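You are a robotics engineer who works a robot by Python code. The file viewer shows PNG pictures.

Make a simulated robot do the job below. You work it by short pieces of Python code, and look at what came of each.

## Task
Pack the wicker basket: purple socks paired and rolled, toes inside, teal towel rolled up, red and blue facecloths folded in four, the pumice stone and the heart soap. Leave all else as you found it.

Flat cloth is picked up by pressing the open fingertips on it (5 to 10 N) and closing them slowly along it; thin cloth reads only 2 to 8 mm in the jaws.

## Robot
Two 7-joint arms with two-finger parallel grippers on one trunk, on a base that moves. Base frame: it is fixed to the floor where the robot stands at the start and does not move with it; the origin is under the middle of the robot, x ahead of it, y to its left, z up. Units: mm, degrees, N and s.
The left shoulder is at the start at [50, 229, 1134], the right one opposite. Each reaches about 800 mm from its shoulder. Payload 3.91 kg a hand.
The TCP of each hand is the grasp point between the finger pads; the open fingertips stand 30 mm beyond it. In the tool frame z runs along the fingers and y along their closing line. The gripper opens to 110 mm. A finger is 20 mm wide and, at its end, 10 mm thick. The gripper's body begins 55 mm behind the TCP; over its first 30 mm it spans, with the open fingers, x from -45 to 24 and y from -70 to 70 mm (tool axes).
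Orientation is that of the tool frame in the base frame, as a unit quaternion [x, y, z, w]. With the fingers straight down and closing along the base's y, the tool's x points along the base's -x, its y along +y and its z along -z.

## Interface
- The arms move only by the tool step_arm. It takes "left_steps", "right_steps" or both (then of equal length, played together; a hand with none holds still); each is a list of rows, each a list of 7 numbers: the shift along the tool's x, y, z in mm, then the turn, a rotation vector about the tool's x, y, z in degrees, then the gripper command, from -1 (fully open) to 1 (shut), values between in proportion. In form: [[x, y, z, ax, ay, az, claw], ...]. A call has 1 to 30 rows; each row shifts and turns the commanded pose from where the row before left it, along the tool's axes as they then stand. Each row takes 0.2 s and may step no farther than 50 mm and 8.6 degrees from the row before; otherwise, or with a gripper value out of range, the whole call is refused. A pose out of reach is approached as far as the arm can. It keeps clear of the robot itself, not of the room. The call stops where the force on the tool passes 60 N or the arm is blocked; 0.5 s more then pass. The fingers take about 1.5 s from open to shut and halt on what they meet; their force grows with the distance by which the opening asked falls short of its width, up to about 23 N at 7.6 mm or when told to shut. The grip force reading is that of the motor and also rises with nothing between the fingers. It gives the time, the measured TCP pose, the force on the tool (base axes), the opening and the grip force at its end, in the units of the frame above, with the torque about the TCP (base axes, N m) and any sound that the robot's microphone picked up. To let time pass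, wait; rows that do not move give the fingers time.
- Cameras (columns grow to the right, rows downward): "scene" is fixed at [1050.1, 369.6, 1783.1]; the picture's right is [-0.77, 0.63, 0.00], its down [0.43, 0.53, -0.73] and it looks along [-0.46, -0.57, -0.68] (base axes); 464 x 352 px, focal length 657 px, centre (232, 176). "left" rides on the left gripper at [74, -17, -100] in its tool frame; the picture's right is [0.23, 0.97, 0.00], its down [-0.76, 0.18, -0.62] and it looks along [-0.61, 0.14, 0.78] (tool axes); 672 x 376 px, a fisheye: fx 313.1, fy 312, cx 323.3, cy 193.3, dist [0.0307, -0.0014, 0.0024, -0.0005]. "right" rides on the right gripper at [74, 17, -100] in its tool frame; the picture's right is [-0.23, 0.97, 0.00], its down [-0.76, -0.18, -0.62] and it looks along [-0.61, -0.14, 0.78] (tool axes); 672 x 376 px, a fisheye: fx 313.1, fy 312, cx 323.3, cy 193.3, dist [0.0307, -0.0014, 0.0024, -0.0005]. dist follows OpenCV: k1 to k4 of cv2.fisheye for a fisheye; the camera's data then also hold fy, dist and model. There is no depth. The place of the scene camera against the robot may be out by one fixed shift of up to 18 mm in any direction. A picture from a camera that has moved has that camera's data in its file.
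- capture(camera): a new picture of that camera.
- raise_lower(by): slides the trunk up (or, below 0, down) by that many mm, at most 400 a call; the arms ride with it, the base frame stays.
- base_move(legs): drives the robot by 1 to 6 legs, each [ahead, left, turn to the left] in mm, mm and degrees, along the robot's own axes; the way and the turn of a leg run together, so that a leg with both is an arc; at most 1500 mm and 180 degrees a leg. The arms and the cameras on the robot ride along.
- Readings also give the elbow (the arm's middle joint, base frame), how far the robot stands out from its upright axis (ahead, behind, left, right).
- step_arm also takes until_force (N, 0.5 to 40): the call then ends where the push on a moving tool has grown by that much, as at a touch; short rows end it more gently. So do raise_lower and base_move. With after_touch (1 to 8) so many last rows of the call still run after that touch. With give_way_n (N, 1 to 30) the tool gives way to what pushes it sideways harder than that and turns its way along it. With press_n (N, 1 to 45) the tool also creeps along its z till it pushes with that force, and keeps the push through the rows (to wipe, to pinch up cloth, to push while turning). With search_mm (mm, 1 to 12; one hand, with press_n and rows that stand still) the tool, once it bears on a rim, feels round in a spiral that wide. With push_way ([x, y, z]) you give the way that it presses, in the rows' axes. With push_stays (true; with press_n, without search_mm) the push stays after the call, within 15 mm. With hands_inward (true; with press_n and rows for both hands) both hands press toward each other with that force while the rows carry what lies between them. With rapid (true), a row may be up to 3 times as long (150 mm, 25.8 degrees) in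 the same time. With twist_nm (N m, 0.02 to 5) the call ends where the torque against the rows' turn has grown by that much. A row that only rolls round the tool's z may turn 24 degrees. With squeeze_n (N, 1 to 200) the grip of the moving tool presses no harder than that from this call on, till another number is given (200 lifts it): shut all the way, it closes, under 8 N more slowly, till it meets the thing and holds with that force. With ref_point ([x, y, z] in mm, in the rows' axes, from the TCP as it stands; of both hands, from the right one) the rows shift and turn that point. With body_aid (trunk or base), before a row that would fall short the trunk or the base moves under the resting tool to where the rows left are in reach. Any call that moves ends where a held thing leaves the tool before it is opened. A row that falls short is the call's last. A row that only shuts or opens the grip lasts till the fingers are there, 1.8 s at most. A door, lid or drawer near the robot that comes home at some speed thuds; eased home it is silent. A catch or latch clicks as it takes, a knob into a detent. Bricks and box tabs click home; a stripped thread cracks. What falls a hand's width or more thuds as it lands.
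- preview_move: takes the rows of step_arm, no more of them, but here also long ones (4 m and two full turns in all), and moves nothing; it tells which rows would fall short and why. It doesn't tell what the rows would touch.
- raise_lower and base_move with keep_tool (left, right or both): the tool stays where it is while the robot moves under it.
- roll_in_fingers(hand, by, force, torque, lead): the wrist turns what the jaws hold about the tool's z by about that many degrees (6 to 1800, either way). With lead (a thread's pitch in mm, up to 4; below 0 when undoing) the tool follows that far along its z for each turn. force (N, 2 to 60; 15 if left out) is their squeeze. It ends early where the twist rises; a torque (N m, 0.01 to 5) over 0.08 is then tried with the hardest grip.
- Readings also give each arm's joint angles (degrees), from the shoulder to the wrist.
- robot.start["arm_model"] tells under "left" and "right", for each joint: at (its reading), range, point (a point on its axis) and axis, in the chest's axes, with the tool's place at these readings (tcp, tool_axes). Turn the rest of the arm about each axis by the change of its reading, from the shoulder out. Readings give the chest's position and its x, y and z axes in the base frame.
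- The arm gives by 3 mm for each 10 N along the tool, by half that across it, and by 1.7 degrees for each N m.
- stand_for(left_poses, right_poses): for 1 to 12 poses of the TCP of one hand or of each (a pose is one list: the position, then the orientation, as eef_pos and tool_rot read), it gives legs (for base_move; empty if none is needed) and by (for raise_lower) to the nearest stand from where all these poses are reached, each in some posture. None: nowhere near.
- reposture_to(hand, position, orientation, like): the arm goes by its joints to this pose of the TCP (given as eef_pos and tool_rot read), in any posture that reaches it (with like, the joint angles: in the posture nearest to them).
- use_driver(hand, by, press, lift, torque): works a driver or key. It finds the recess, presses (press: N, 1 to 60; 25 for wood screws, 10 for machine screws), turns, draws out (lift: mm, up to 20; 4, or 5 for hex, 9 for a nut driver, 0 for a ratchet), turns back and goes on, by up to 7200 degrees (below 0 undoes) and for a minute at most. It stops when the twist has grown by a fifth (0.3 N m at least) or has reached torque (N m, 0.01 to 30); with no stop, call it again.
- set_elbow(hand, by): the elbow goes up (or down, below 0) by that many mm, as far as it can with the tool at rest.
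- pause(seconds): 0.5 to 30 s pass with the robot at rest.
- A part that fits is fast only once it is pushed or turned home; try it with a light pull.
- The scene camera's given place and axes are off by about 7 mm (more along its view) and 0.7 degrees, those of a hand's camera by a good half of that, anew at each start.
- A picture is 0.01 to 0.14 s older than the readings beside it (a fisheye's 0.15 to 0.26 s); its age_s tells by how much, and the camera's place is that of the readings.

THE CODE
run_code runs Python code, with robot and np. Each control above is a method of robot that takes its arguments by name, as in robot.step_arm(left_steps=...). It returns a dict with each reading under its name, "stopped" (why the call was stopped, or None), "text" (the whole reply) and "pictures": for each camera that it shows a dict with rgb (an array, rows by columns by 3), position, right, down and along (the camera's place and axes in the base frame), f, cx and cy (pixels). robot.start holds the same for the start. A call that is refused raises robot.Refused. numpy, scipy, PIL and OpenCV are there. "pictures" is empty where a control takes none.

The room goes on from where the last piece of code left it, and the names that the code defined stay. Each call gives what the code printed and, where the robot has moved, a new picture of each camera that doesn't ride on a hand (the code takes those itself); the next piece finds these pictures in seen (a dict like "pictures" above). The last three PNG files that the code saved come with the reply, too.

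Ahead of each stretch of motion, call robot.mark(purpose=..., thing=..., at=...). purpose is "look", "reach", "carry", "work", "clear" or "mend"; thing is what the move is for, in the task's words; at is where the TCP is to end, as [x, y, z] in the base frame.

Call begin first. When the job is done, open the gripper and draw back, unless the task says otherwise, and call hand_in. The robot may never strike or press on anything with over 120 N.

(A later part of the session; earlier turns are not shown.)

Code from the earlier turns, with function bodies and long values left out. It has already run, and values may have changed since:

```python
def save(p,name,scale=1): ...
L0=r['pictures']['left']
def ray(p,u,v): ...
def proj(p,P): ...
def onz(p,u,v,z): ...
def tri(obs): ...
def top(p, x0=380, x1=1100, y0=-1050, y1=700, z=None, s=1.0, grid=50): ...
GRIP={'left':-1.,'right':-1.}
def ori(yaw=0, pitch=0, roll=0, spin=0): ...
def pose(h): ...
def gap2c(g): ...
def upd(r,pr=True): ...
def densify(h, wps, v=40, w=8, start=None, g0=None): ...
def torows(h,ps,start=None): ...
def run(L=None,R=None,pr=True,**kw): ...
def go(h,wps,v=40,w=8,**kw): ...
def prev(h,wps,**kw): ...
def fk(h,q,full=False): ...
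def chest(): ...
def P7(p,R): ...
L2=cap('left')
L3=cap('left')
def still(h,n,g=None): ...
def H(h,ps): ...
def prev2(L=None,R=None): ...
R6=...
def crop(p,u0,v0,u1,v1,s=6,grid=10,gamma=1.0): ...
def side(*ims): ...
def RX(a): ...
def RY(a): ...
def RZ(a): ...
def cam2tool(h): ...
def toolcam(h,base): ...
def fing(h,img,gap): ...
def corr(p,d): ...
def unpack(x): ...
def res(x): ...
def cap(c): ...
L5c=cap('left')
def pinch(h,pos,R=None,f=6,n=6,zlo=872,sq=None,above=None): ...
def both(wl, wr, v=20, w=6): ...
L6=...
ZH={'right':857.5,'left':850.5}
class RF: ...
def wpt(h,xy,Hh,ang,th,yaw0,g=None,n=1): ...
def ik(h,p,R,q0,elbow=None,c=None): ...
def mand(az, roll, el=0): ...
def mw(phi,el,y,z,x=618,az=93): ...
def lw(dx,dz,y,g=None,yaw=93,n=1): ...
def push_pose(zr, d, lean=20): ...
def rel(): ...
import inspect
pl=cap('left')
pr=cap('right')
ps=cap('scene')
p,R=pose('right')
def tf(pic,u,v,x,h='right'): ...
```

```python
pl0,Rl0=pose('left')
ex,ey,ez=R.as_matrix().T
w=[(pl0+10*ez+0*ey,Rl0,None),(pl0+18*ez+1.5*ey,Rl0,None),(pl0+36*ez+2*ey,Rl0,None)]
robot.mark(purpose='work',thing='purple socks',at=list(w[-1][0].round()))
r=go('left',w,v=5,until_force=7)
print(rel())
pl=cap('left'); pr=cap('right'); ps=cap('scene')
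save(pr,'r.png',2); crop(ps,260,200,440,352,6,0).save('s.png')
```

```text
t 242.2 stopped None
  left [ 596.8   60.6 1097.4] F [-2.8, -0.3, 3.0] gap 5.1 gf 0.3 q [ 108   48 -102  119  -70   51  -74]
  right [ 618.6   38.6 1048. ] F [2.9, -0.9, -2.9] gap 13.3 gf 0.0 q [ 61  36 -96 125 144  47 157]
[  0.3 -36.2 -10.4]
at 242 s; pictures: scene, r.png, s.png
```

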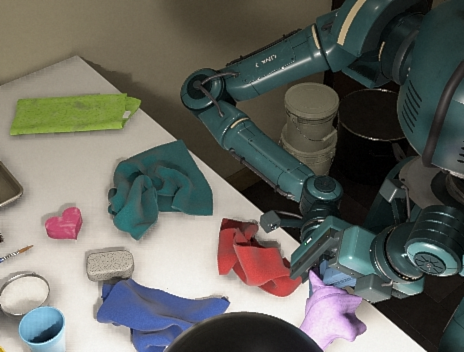

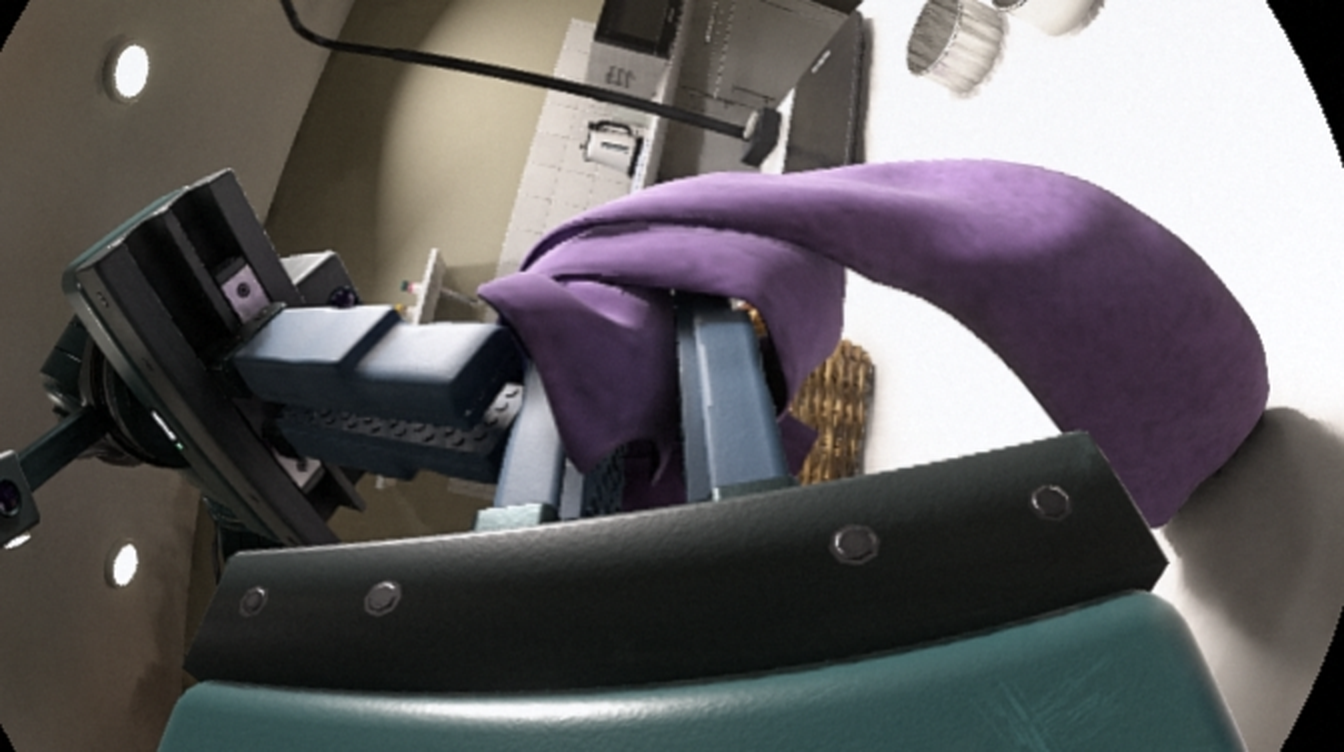

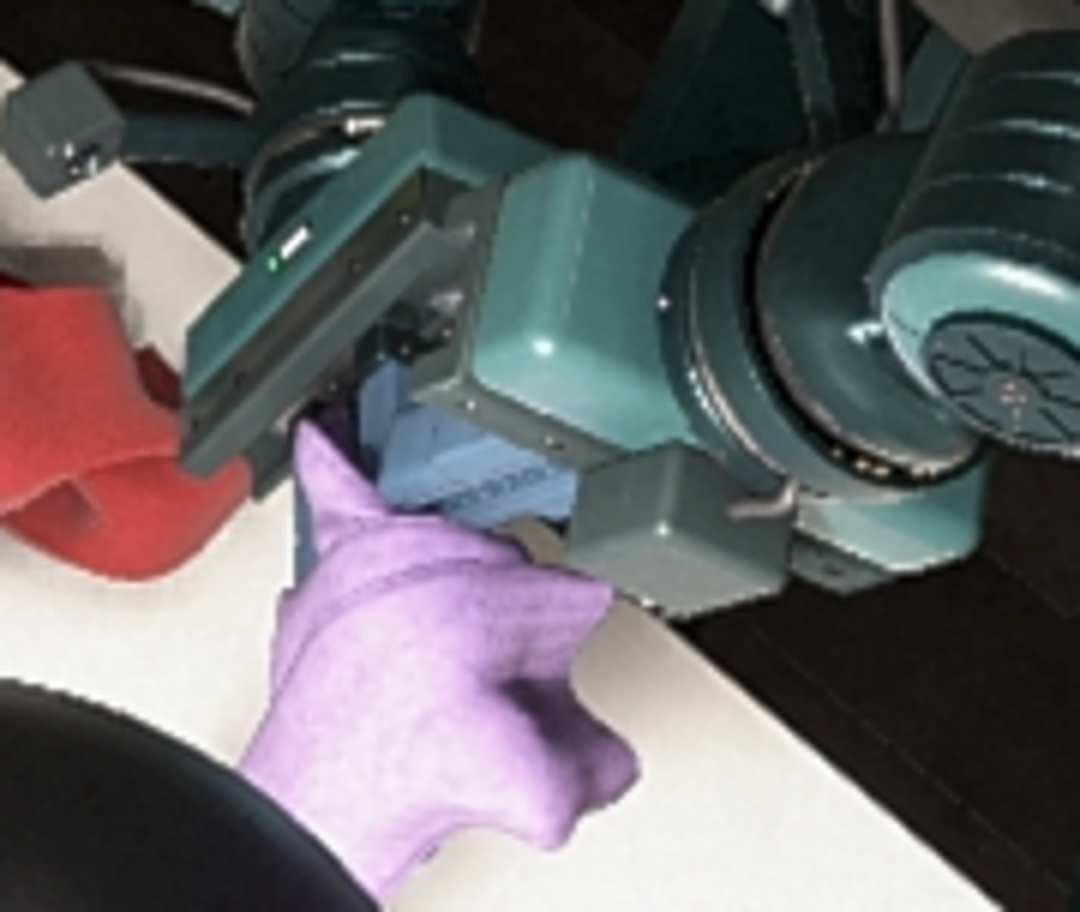

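```python
save(pl,'l.png',2); crop(pr,220,60,660,290,3,20,0.7).save('r.png'); save(ps,'s.png',2)
```

```text
at 242 s; pictures: l.png, r.png, s.png
```

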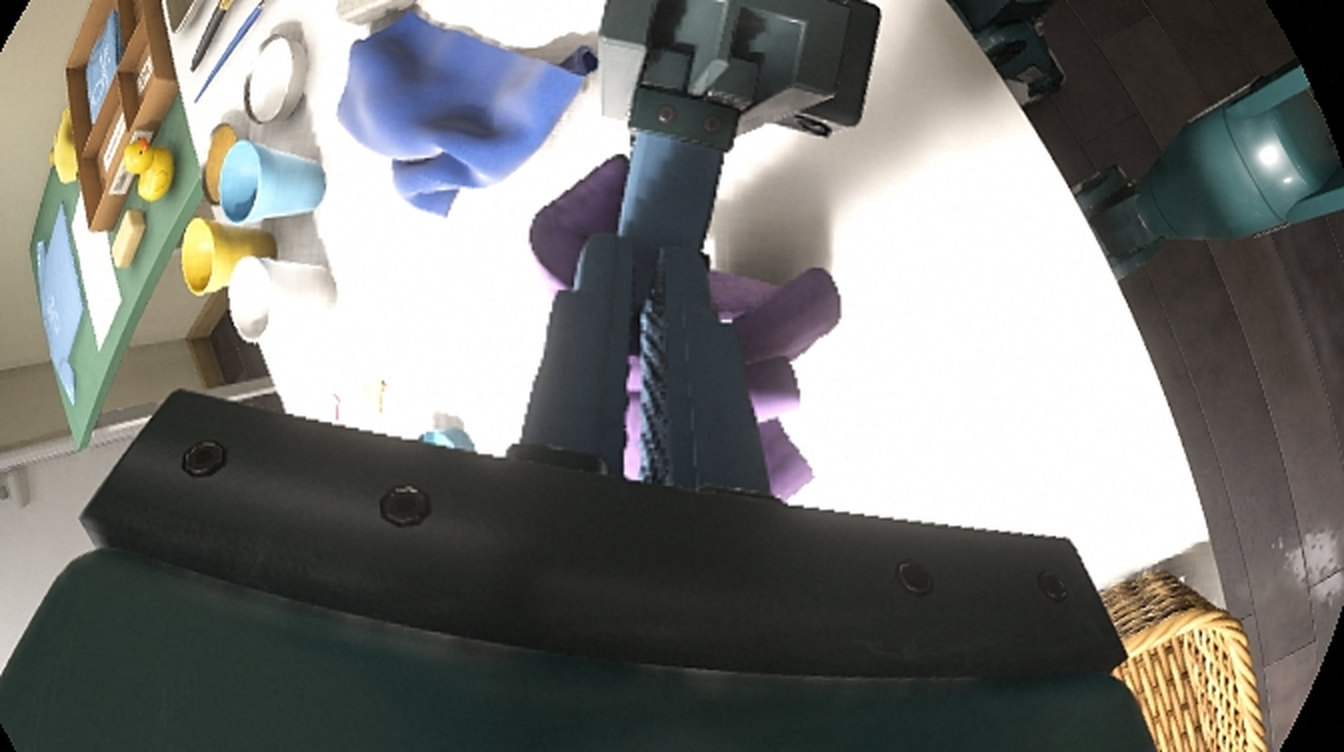

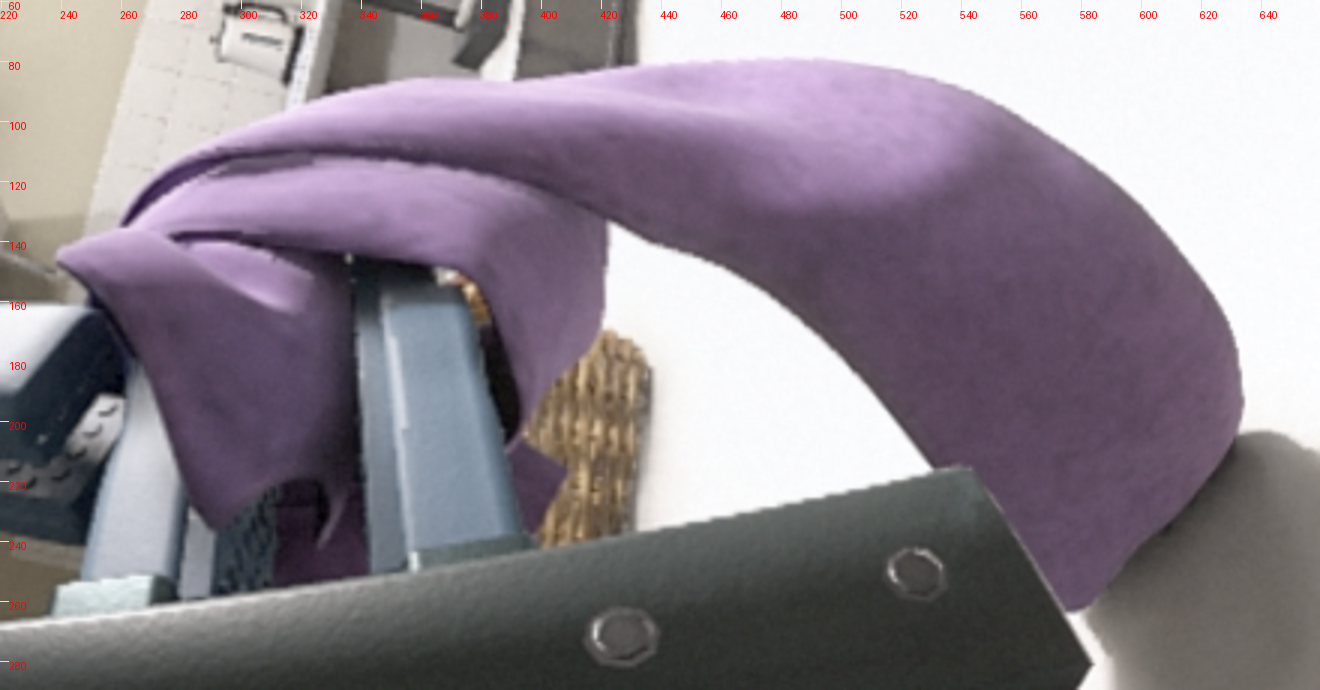

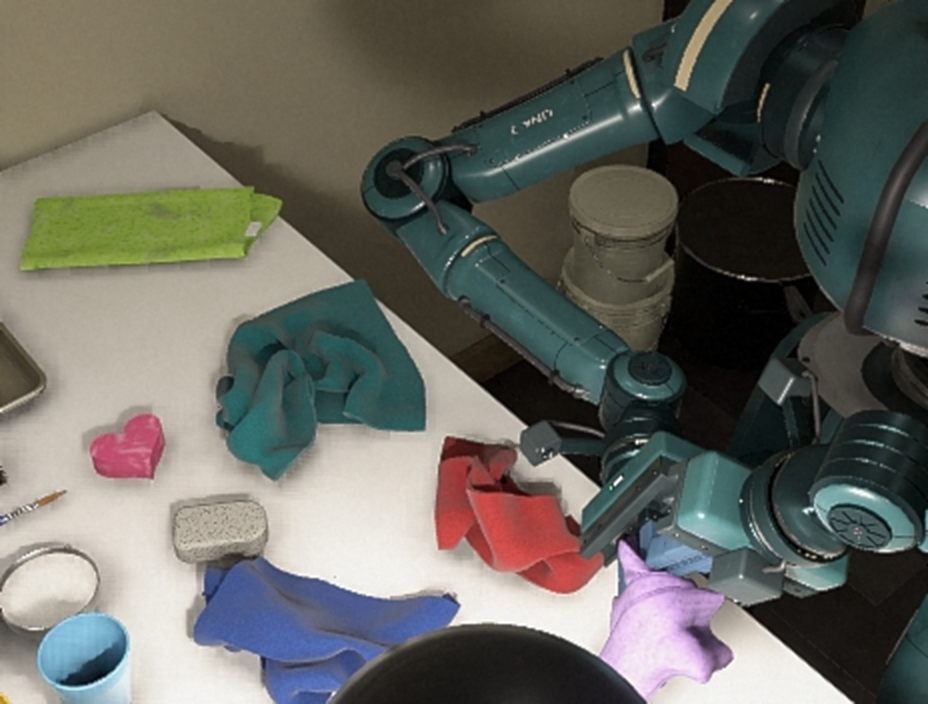

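```python
g=dict(globals())
pics={k:v for k,v in g.items() if isinstance(v,dict) and 'rgb' in v}
for k,v in pics.items(): print(k,np.round(v['position']),np.round(v['along'],2))
import os,glob
print(sorted(glob.glob('*.png'),key=os.path.getmtime))
print([k for k,v in g.items() if not k.startswith('_') and not callable(v)])
```

```text
S0 [1050.  370. 1783.] [-0.46 -0.57 -0.68]
L0 [ 344.  -37. 1197.] [ 0.61  0.14 -0.78]
R0 [ 249. -359. 1169.] [ 0.6  -0.14 -0.79]
L1 [ 356.   94. 1230.] [ 0.92  0.14 -0.37]
L2 [ 554.   93. 1299.] [ 0.92  0.14 -0.38]
R2 [ 446. -359. 1238.] [ 0.6  -0.14 -0.79]
L3 [ 485.  380. 1251.] [ 0.62 -0.07 -0.78]
R3 [ 674.   56. 1057.] [ 0.39 -0.49 -0.78]
R4 [686.  51. 991.] [ 0.38 -0.49 -0.78]
R5 [686.  52. 990.] [ 0.38 -0.49 -0.78]
L4 [ 440.  481. 1195.] [ 0.51 -0.23 -0.83]
R6 [ 604.  231. 1313.] [-0.51 -0.36 -0.78]
L5 [ 440.  481. 1195.] [ 0.51 -0.23 -0.83]
R7 [ 651.   14. 1026.] [-0.52 -0.35 -0.78]
R7c [ 683.   -6. 1019.] [-0.47 -0.27 -0.84]
L5c [ 443.  484. 1189.] [ 0.51 -0.24 -0.82]
L6 [ 463.  335. 1148.] [ 0.51 -0.25 -0.82]
Ra [ 600.  -80. 1074.] [ 0.13  0.97 -0.19]
Rb [ 577.  -58. 1113.] [ 0.32  0.79 -0.53]
La [ 517.   46. 1204.] [ 0.46 -0.03 -0.89]
ps [1057.  377. 1788.] [-0.46 -0.56 -0.68]
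Lb [428. 149. 971.] [ 0.68 -0.42 -0.6 ]
Lc [ 438.   57. 1031.] [ 0.6   0.18 -0.78]
Sc [1057.  377. 1788.] [-0.46 -0.56 -0.68]
Rc [ 569.  -66. 1113.] [ 0.32  0.78 -0.53]
pl [ 543.   71. 1203.] [ 0.46 -0.04 -0.89]
Rd [ 592.  -90. 1070.] [ 0.13  0.98 -0.16]
Re [ 600.  -81. 1070.] [ 0.13  0.98 -0.16]
pr [ 601.  -80. 1069.] [ 0.13  0.98 -0.16]
['scene0.png', 'r0.png', 'c.png', 'b.png', 'a.png', 'l.png', 'r.png', 's.png']
['robot', 'np', 'seen', 'Image', 'cv2', 'json', 'S0', 'r', 'L0', 'R0', 'ImageDraw', 'ZT', 'time', 'ST', 'GRIP', 'RD', 'L1', 'AM', 'p', 'M', 'c', 'C', 'h', 'P', 'L2', 'R2', 'G', 'd', 'ds', 'A', 'st', 'u', 'v', 'dd', 'wl', 'wr', 'pr_', 'pl_', 'L3', 'R3', 'R4', 'R5', 'cand', 'L4', 'R6', 'L5', 'R7', 'yy', 'tl', 'CAMT', 'CT', 'IM', 'F', 'FT', 'EDGE', 'names', 'ims', 'X0', 'cams', 'x0', 'so', 'E', 'X', 'xe', 'zt', 'CC', 'R7c', 'L5c', 'L6', 'ZH', 'fr', 'Ra', 'S', 'Hh', 'th', 'Rb', 'La', 'ws', 'ps', 'ps2', 'fl', 'Lb', 'p0', 'Lc', 'Sc', 'Rc', 'z', 'a', 'Rm', 'q7', 'az', 'ro', 'rows', 'tot', 'k', 'idx', 'rr', 'nm', 'b', 'top_', 'hA', 'ax45', 'f135', 'R', 'pl', 'Rl', 'tip', 'dx', 'Rd', 'Re', 'R2_', 'xt', 'ex', 'ey', 'ez', 'inspect', 'pr', 'pl0', 'Rl0', 'w']
at 242 s; pictures: none, as the robot has not moved
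```

```python
side(top(L2,430,900,-150,350,s=1.3),top(L6,430,900,-150,350,s=1.3)).save('a.png')
side(top(L3,430,900,-150,350,s=1.3),top(L5c,430,900,-150,350,s=1.3)).save('b.png')
side(top(L0,430,900,-150,350,s=1.3),top(R6,430,900,-150,350,s=1.3)).save('c.png')
```

```text
at 242 s; pictures: a.png, b.png, c.png
```

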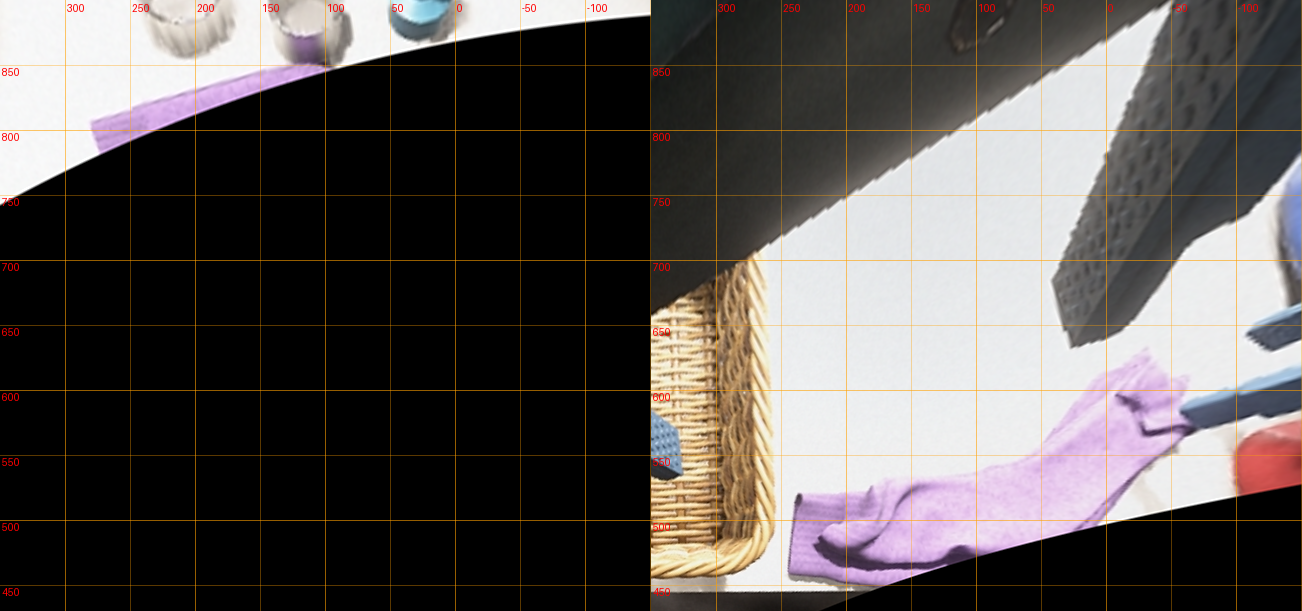

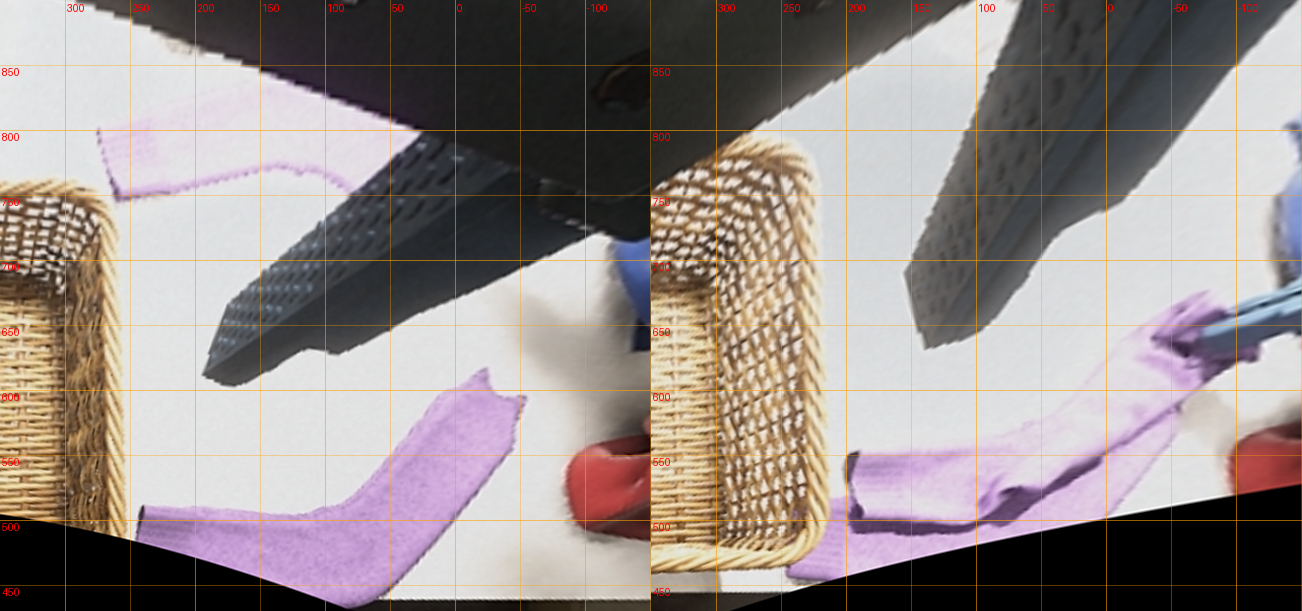

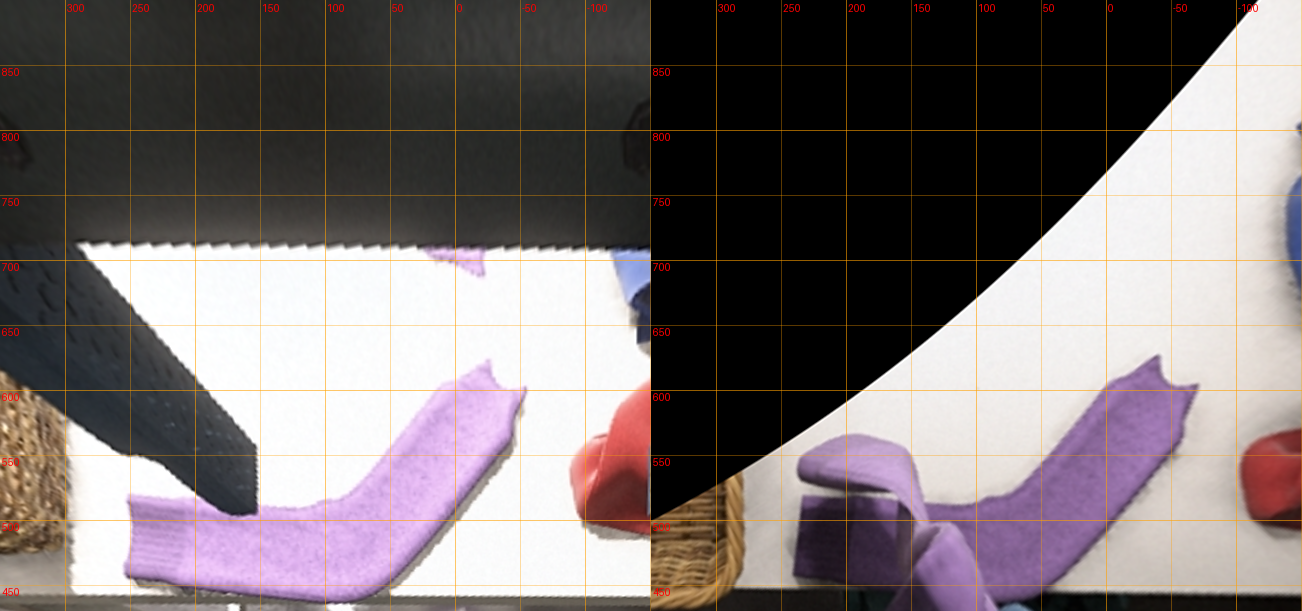

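```python
pl0,Rl0=pose('left')
wl=[(pl0-35*ey-4*ez,Rl0,None),(pl0-60*ey+np.array([-10,60,20]),Rl0,None),((575,310,1135),ori(5,0,-15),None)]
L=densify('left',wl,v=30,w=7)
Rr=still('right',3,14)+still('right',1,0)
robot.mark(purpose='mend',thing='purple socks',at=[575,310,1135])
if prev2(L,Rr):
    run(L=L,R=Rr)
pl=cap('left'); pr=cap('right'); ps=cap('scene')
save(pl,'l.png',2); save(pr,'r.png',2); save(ps,'s.png',2)
```

```text
PREV every row is in reach
t 245.1 stopped None
  left [ 574.6  309.9 1135. ] F [0.1, 0.2, 0.0] gap 5.1 gf 0.1 q [ 114   77  -96  114  -67   93 -134]
  right [ 617.3   38.4 1049.3] F [0.2, -1.8, -0.1] gap 2.8 gf 22.8 q [ 61  36 -96 126 144  47 157]
at 245 s; pictures: scene, l.png, r.png, s.png
```

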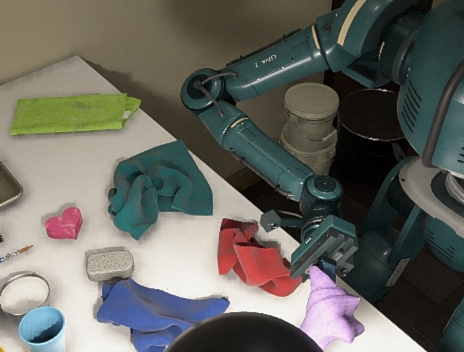

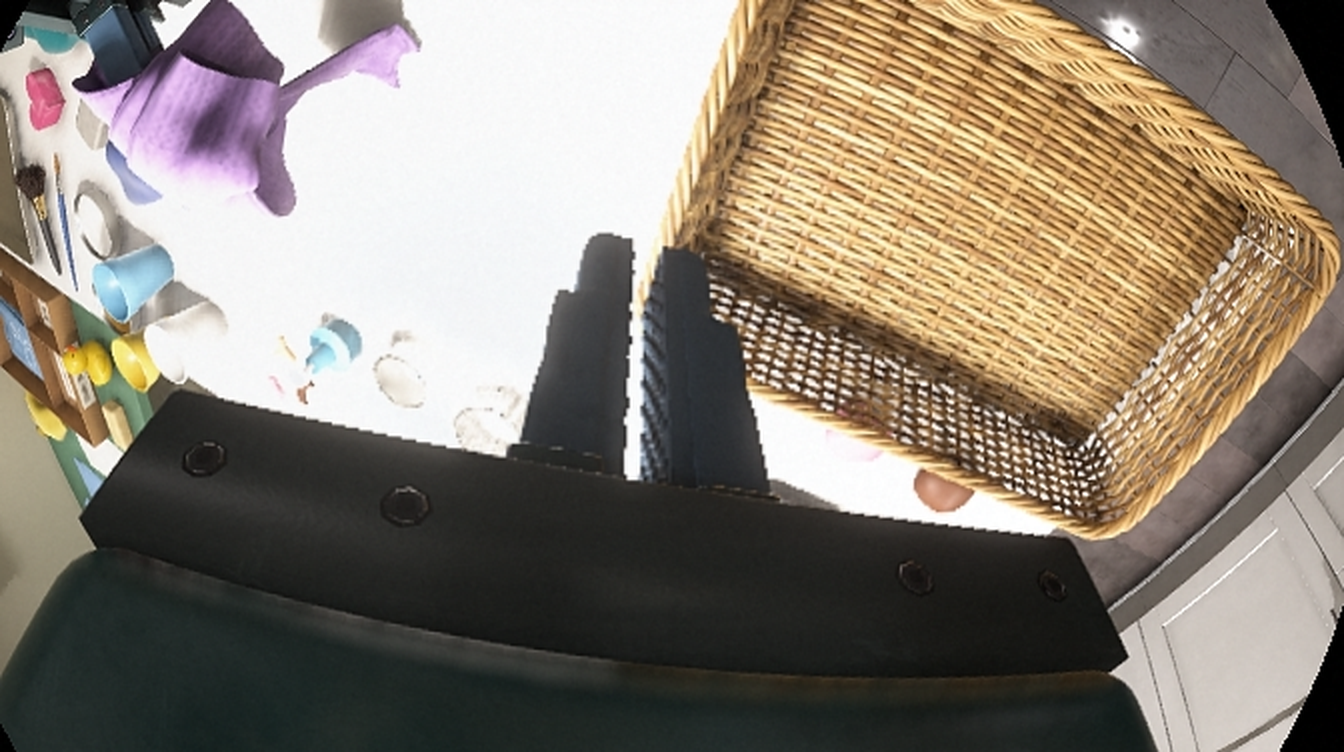

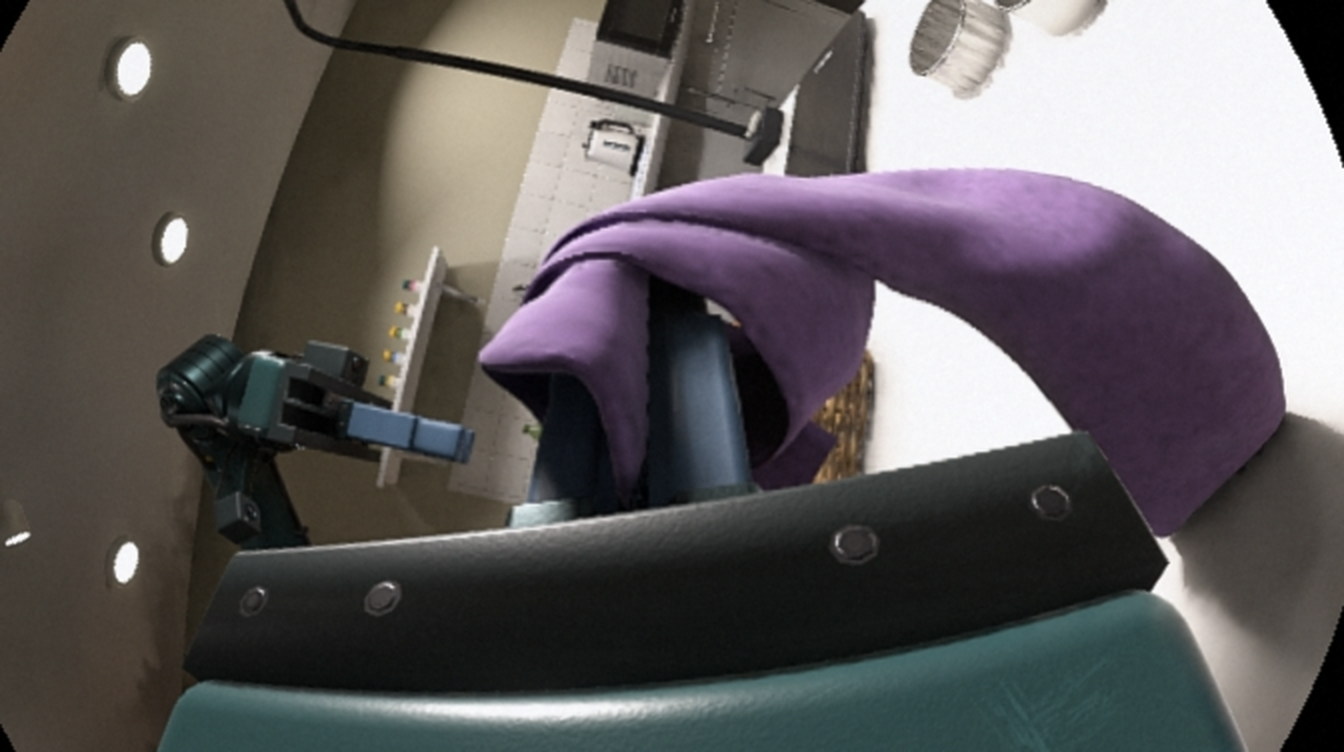

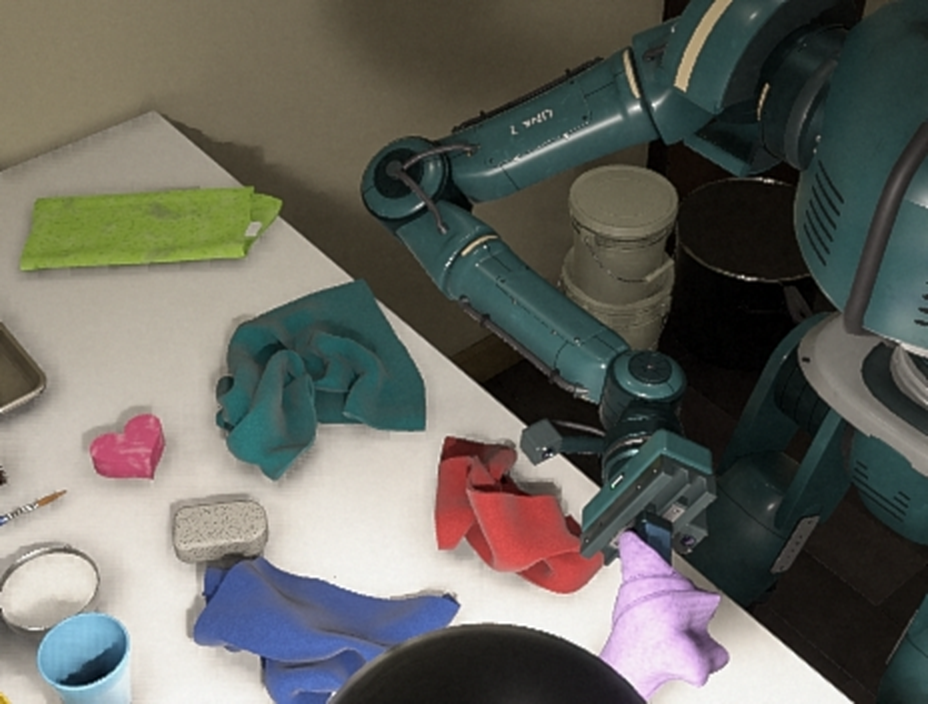

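```python
print(onz(pl,205,20,858).round(),onz(pl,198,42,858).round(),onz(pr,582,266,858).round(),onz(pr,640,205,858).round())
crop(pl,20,0,230,130,6,20,0.9).save('a.png')
p,R=pose('right')
w=[((650,10,1075),mand(52,410,0),None),((775,-50,1068),mand(65,378,-3),None),
   ((765,-10,1020),mand(65,375,-8),None),((742,55,965),mand(65,372,-14),None),((712,95,935),mand(65,368,-18),None),
   ((660,115,930),mand(65,335,-20),None),((600,135,935),mand(65,290,-22),None),((560,150,940),mand(65,270,-25),None)]
Rr=densify('right',w,v=25,w=6)
print(len(Rr)); prev2(None,Rr)
```

```text
[609.  66. 858.] [643.  60. 858.] [609.  55. 858.] [650.  12. 858.]
37
PREV every row is in reach
at 245 s; pictures: scene, a.png
```

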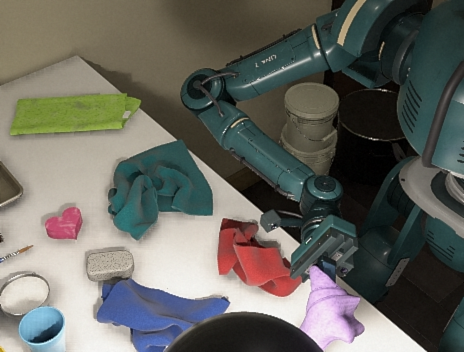

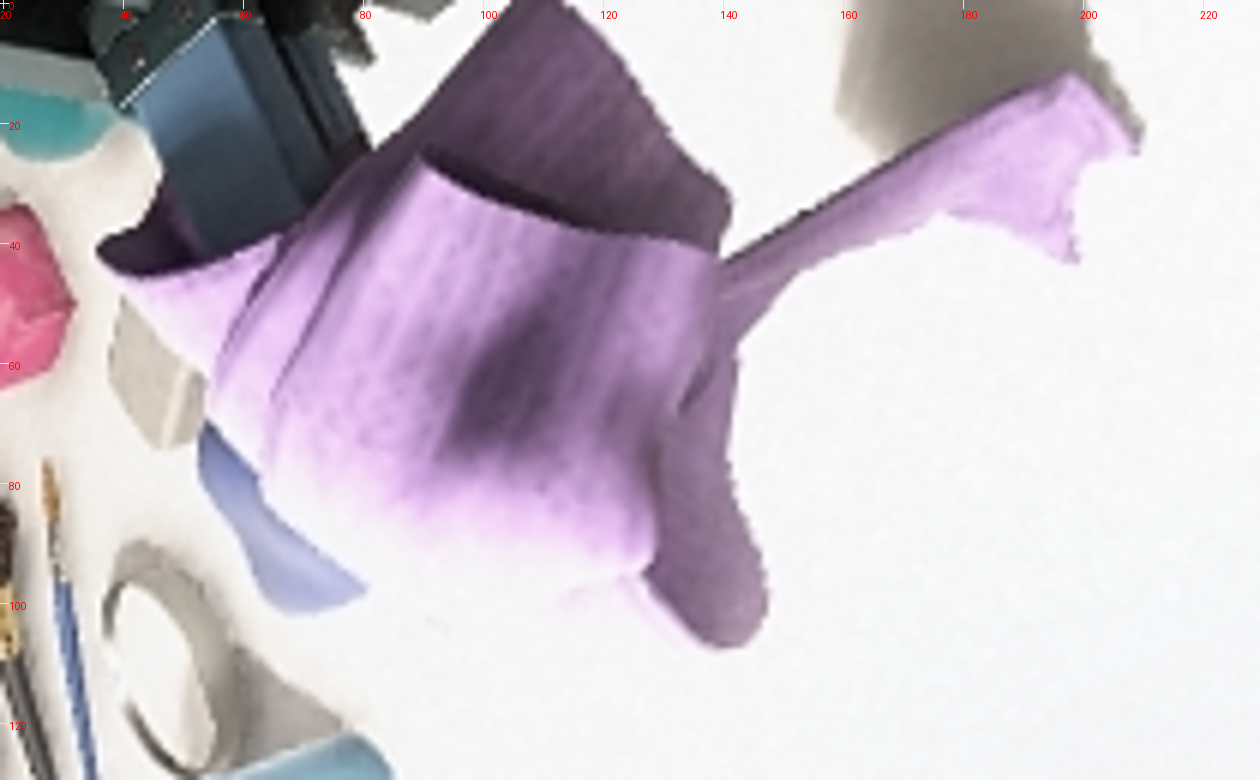

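```python
w=[((622,36,1085),mand(45,421,0),None),((690,-15,1100),mand(47,417,0),None),((762,-72,1098),mand(50,411,0),None,5),((762,-72,1095),mand(50,411,0),None,2),
   ((760,-30,1052),mand(50,411,-3),None),((750,30,992),mand(50,408,-9),None),((735,78,950),mand(52,400,-15),None)]
Rr=densify('right',w,v=20,w=6)
robot.mark(purpose='mend',thing='purple socks',at=[735,78,950])
if prev2(None,Rr): run(R=Rr)
pl=cap('left'); pr=cap('right'); ps=cap('scene')
save(pl,'l.png',2); save(pr,'r.png',2)
```

```text
PREV every row is in reach
t 251.0 stopped None
  left [ 574.7  309.4 1135.2] F [0.0, 0.2, 0.0] gap 5.1 gf 0.2 q [ 115   77  -96  114  -67   93 -134]
  right [735.5  77.8 949.9] F [-0.3, -1.2, -0.1] gap 2.8 gf 23.5 q [  71   22 -104   90  150   21  148]
at 251 s; pictures: scene, l.png, r.png
```

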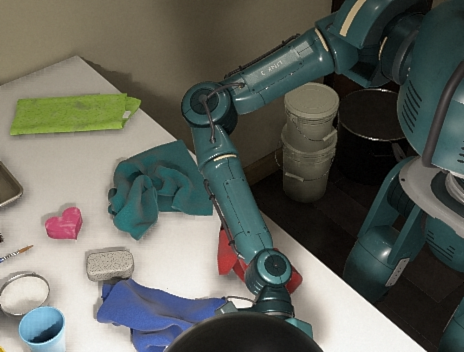

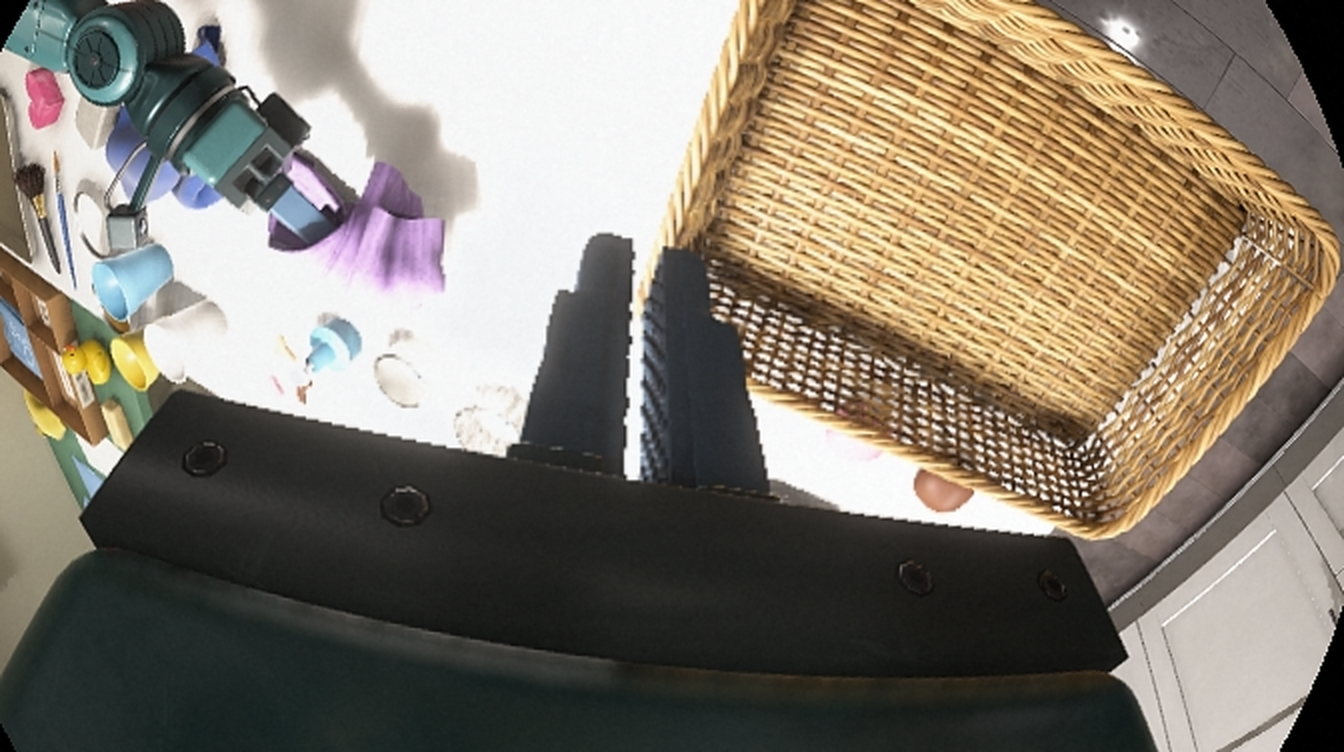

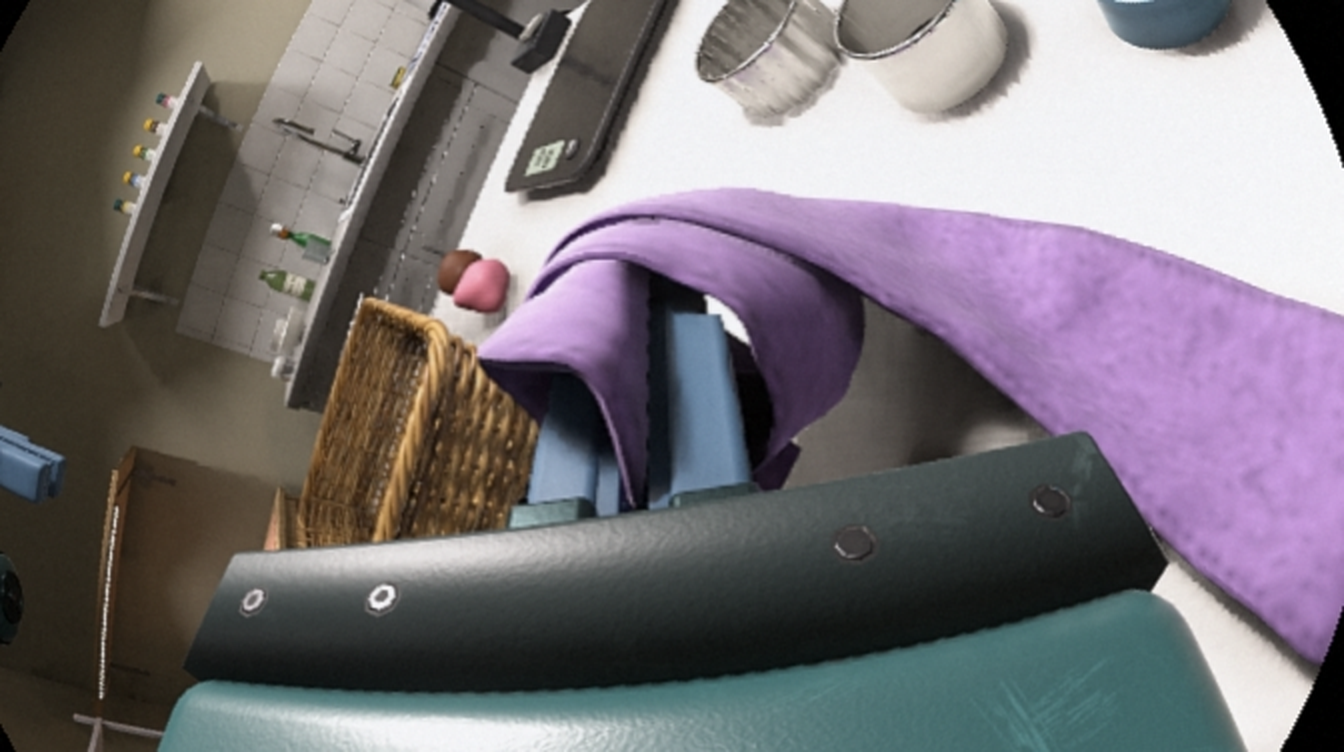

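```python
w=[((705,103,940),mand(57,368,-18),None),((670,122,938),mand(62,322,-20),None),((636,135,945),mand(65,275,-20),None),((612,143,950),mand(65,255,-20),None)]
Rr=densify('right',w,v=15,w=7)
robot.mark(purpose='mend',thing='purple socks',at=[612,143,950])
if prev2(None,Rr): run(R=Rr)
pl=cap('left'); pr=cap('right'); ps=cap('scene')
save(pl,'l.png',2); save(pr,'r.png',2)
```

```text
PREV every row is in reach
t 256.0 stopped None
  left [ 574.9  309.3 1135.6] F [-0.3, -0.2, -0.1] gap 5.1 gf 0.2 q [ 115   77  -97  114  -67   92 -134]
  right [611.7 142.9 950.8] F [0.0, -1.5, -0.4] gap 2.8 gf 23.4 q [  96    2 -135  104  147   39   33]
at 256 s; pictures: scene, l.png, r.png
```

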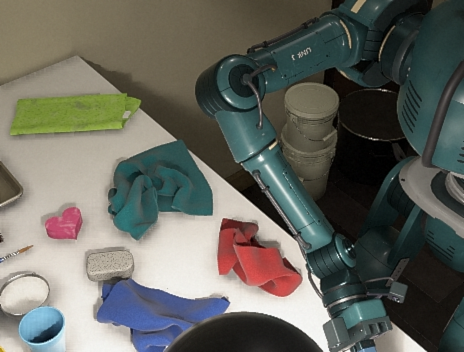

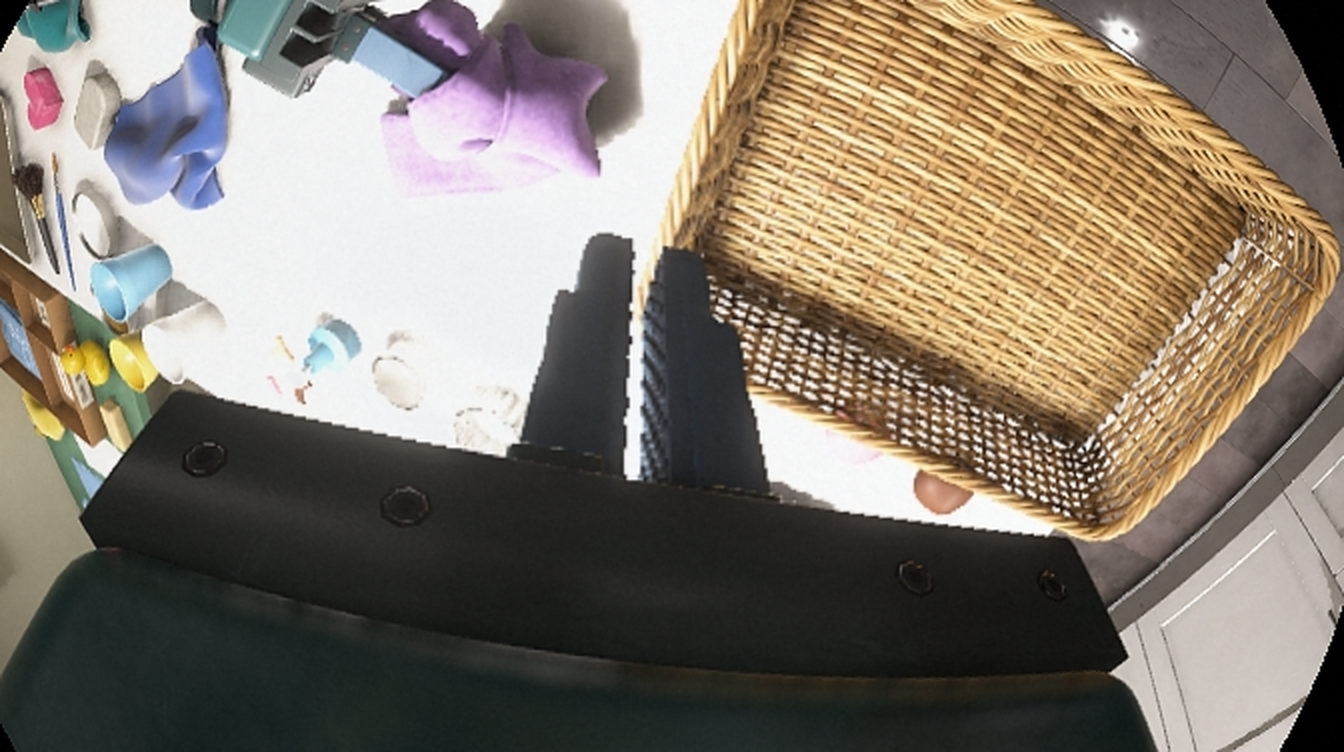

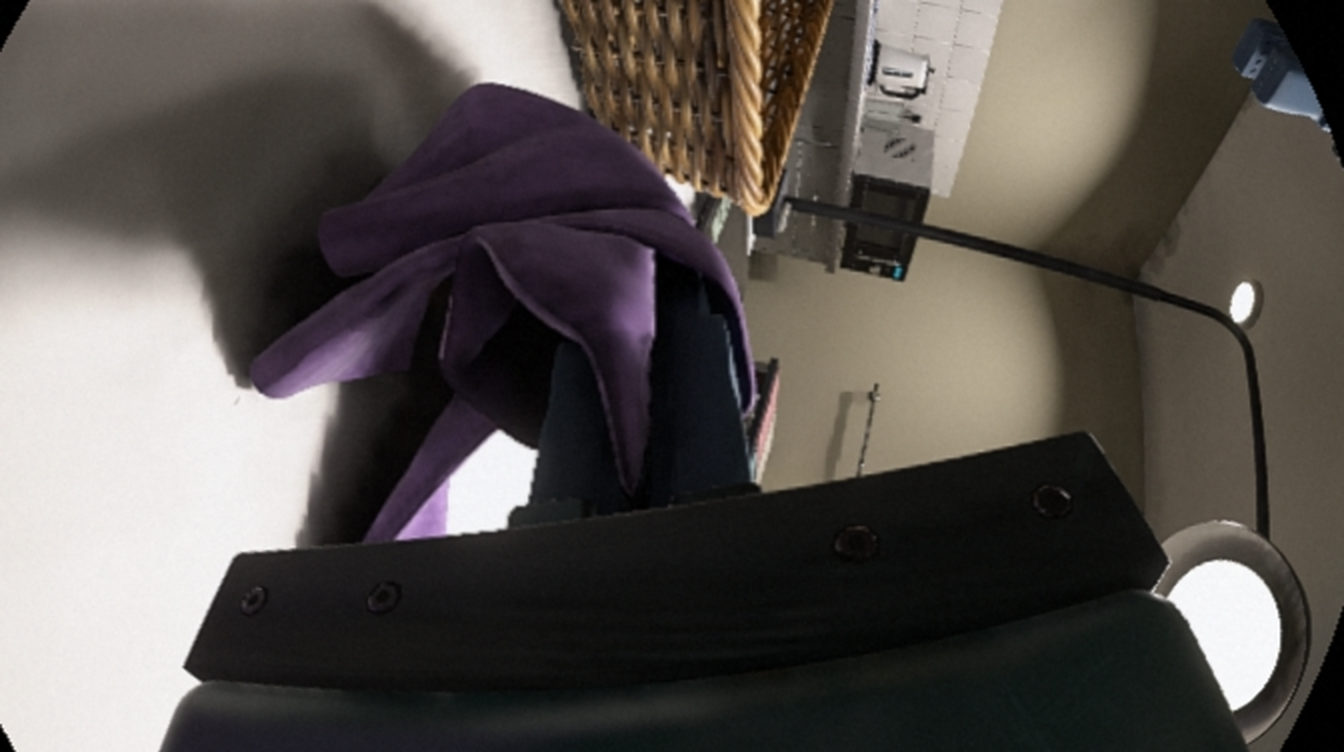

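```python
w=[((604,125,962),mand(63,258,-45),None),((598,100,990),mand(60,265,-72),None),((605,75,1060),mand(55,270,-78),None),((640,40,1200),mand(50,270,-62),None)]
Rr=densify('right',w,v=22,w=6)
robot.mark(purpose='mend',thing='purple socks',at=[640,40,1200])
if prev2(None,Rr): run(R=Rr)
pl=cap('left'); pr=cap('right'); ps=cap('scene')
save(pl,'l.png',2); save(pr,'r.png',2)
```

```text
PREV right hand would fall short: row 8, 9, 10 (row 8: the arm would meet the robot's body; short by 7.0 mm and 6.0 degrees; another posture of the arm reaches the last pose; with body_aid the robot looks for a place from which the rows are in reach)
at 256 s; pictures: scene, l.png, r.png
```

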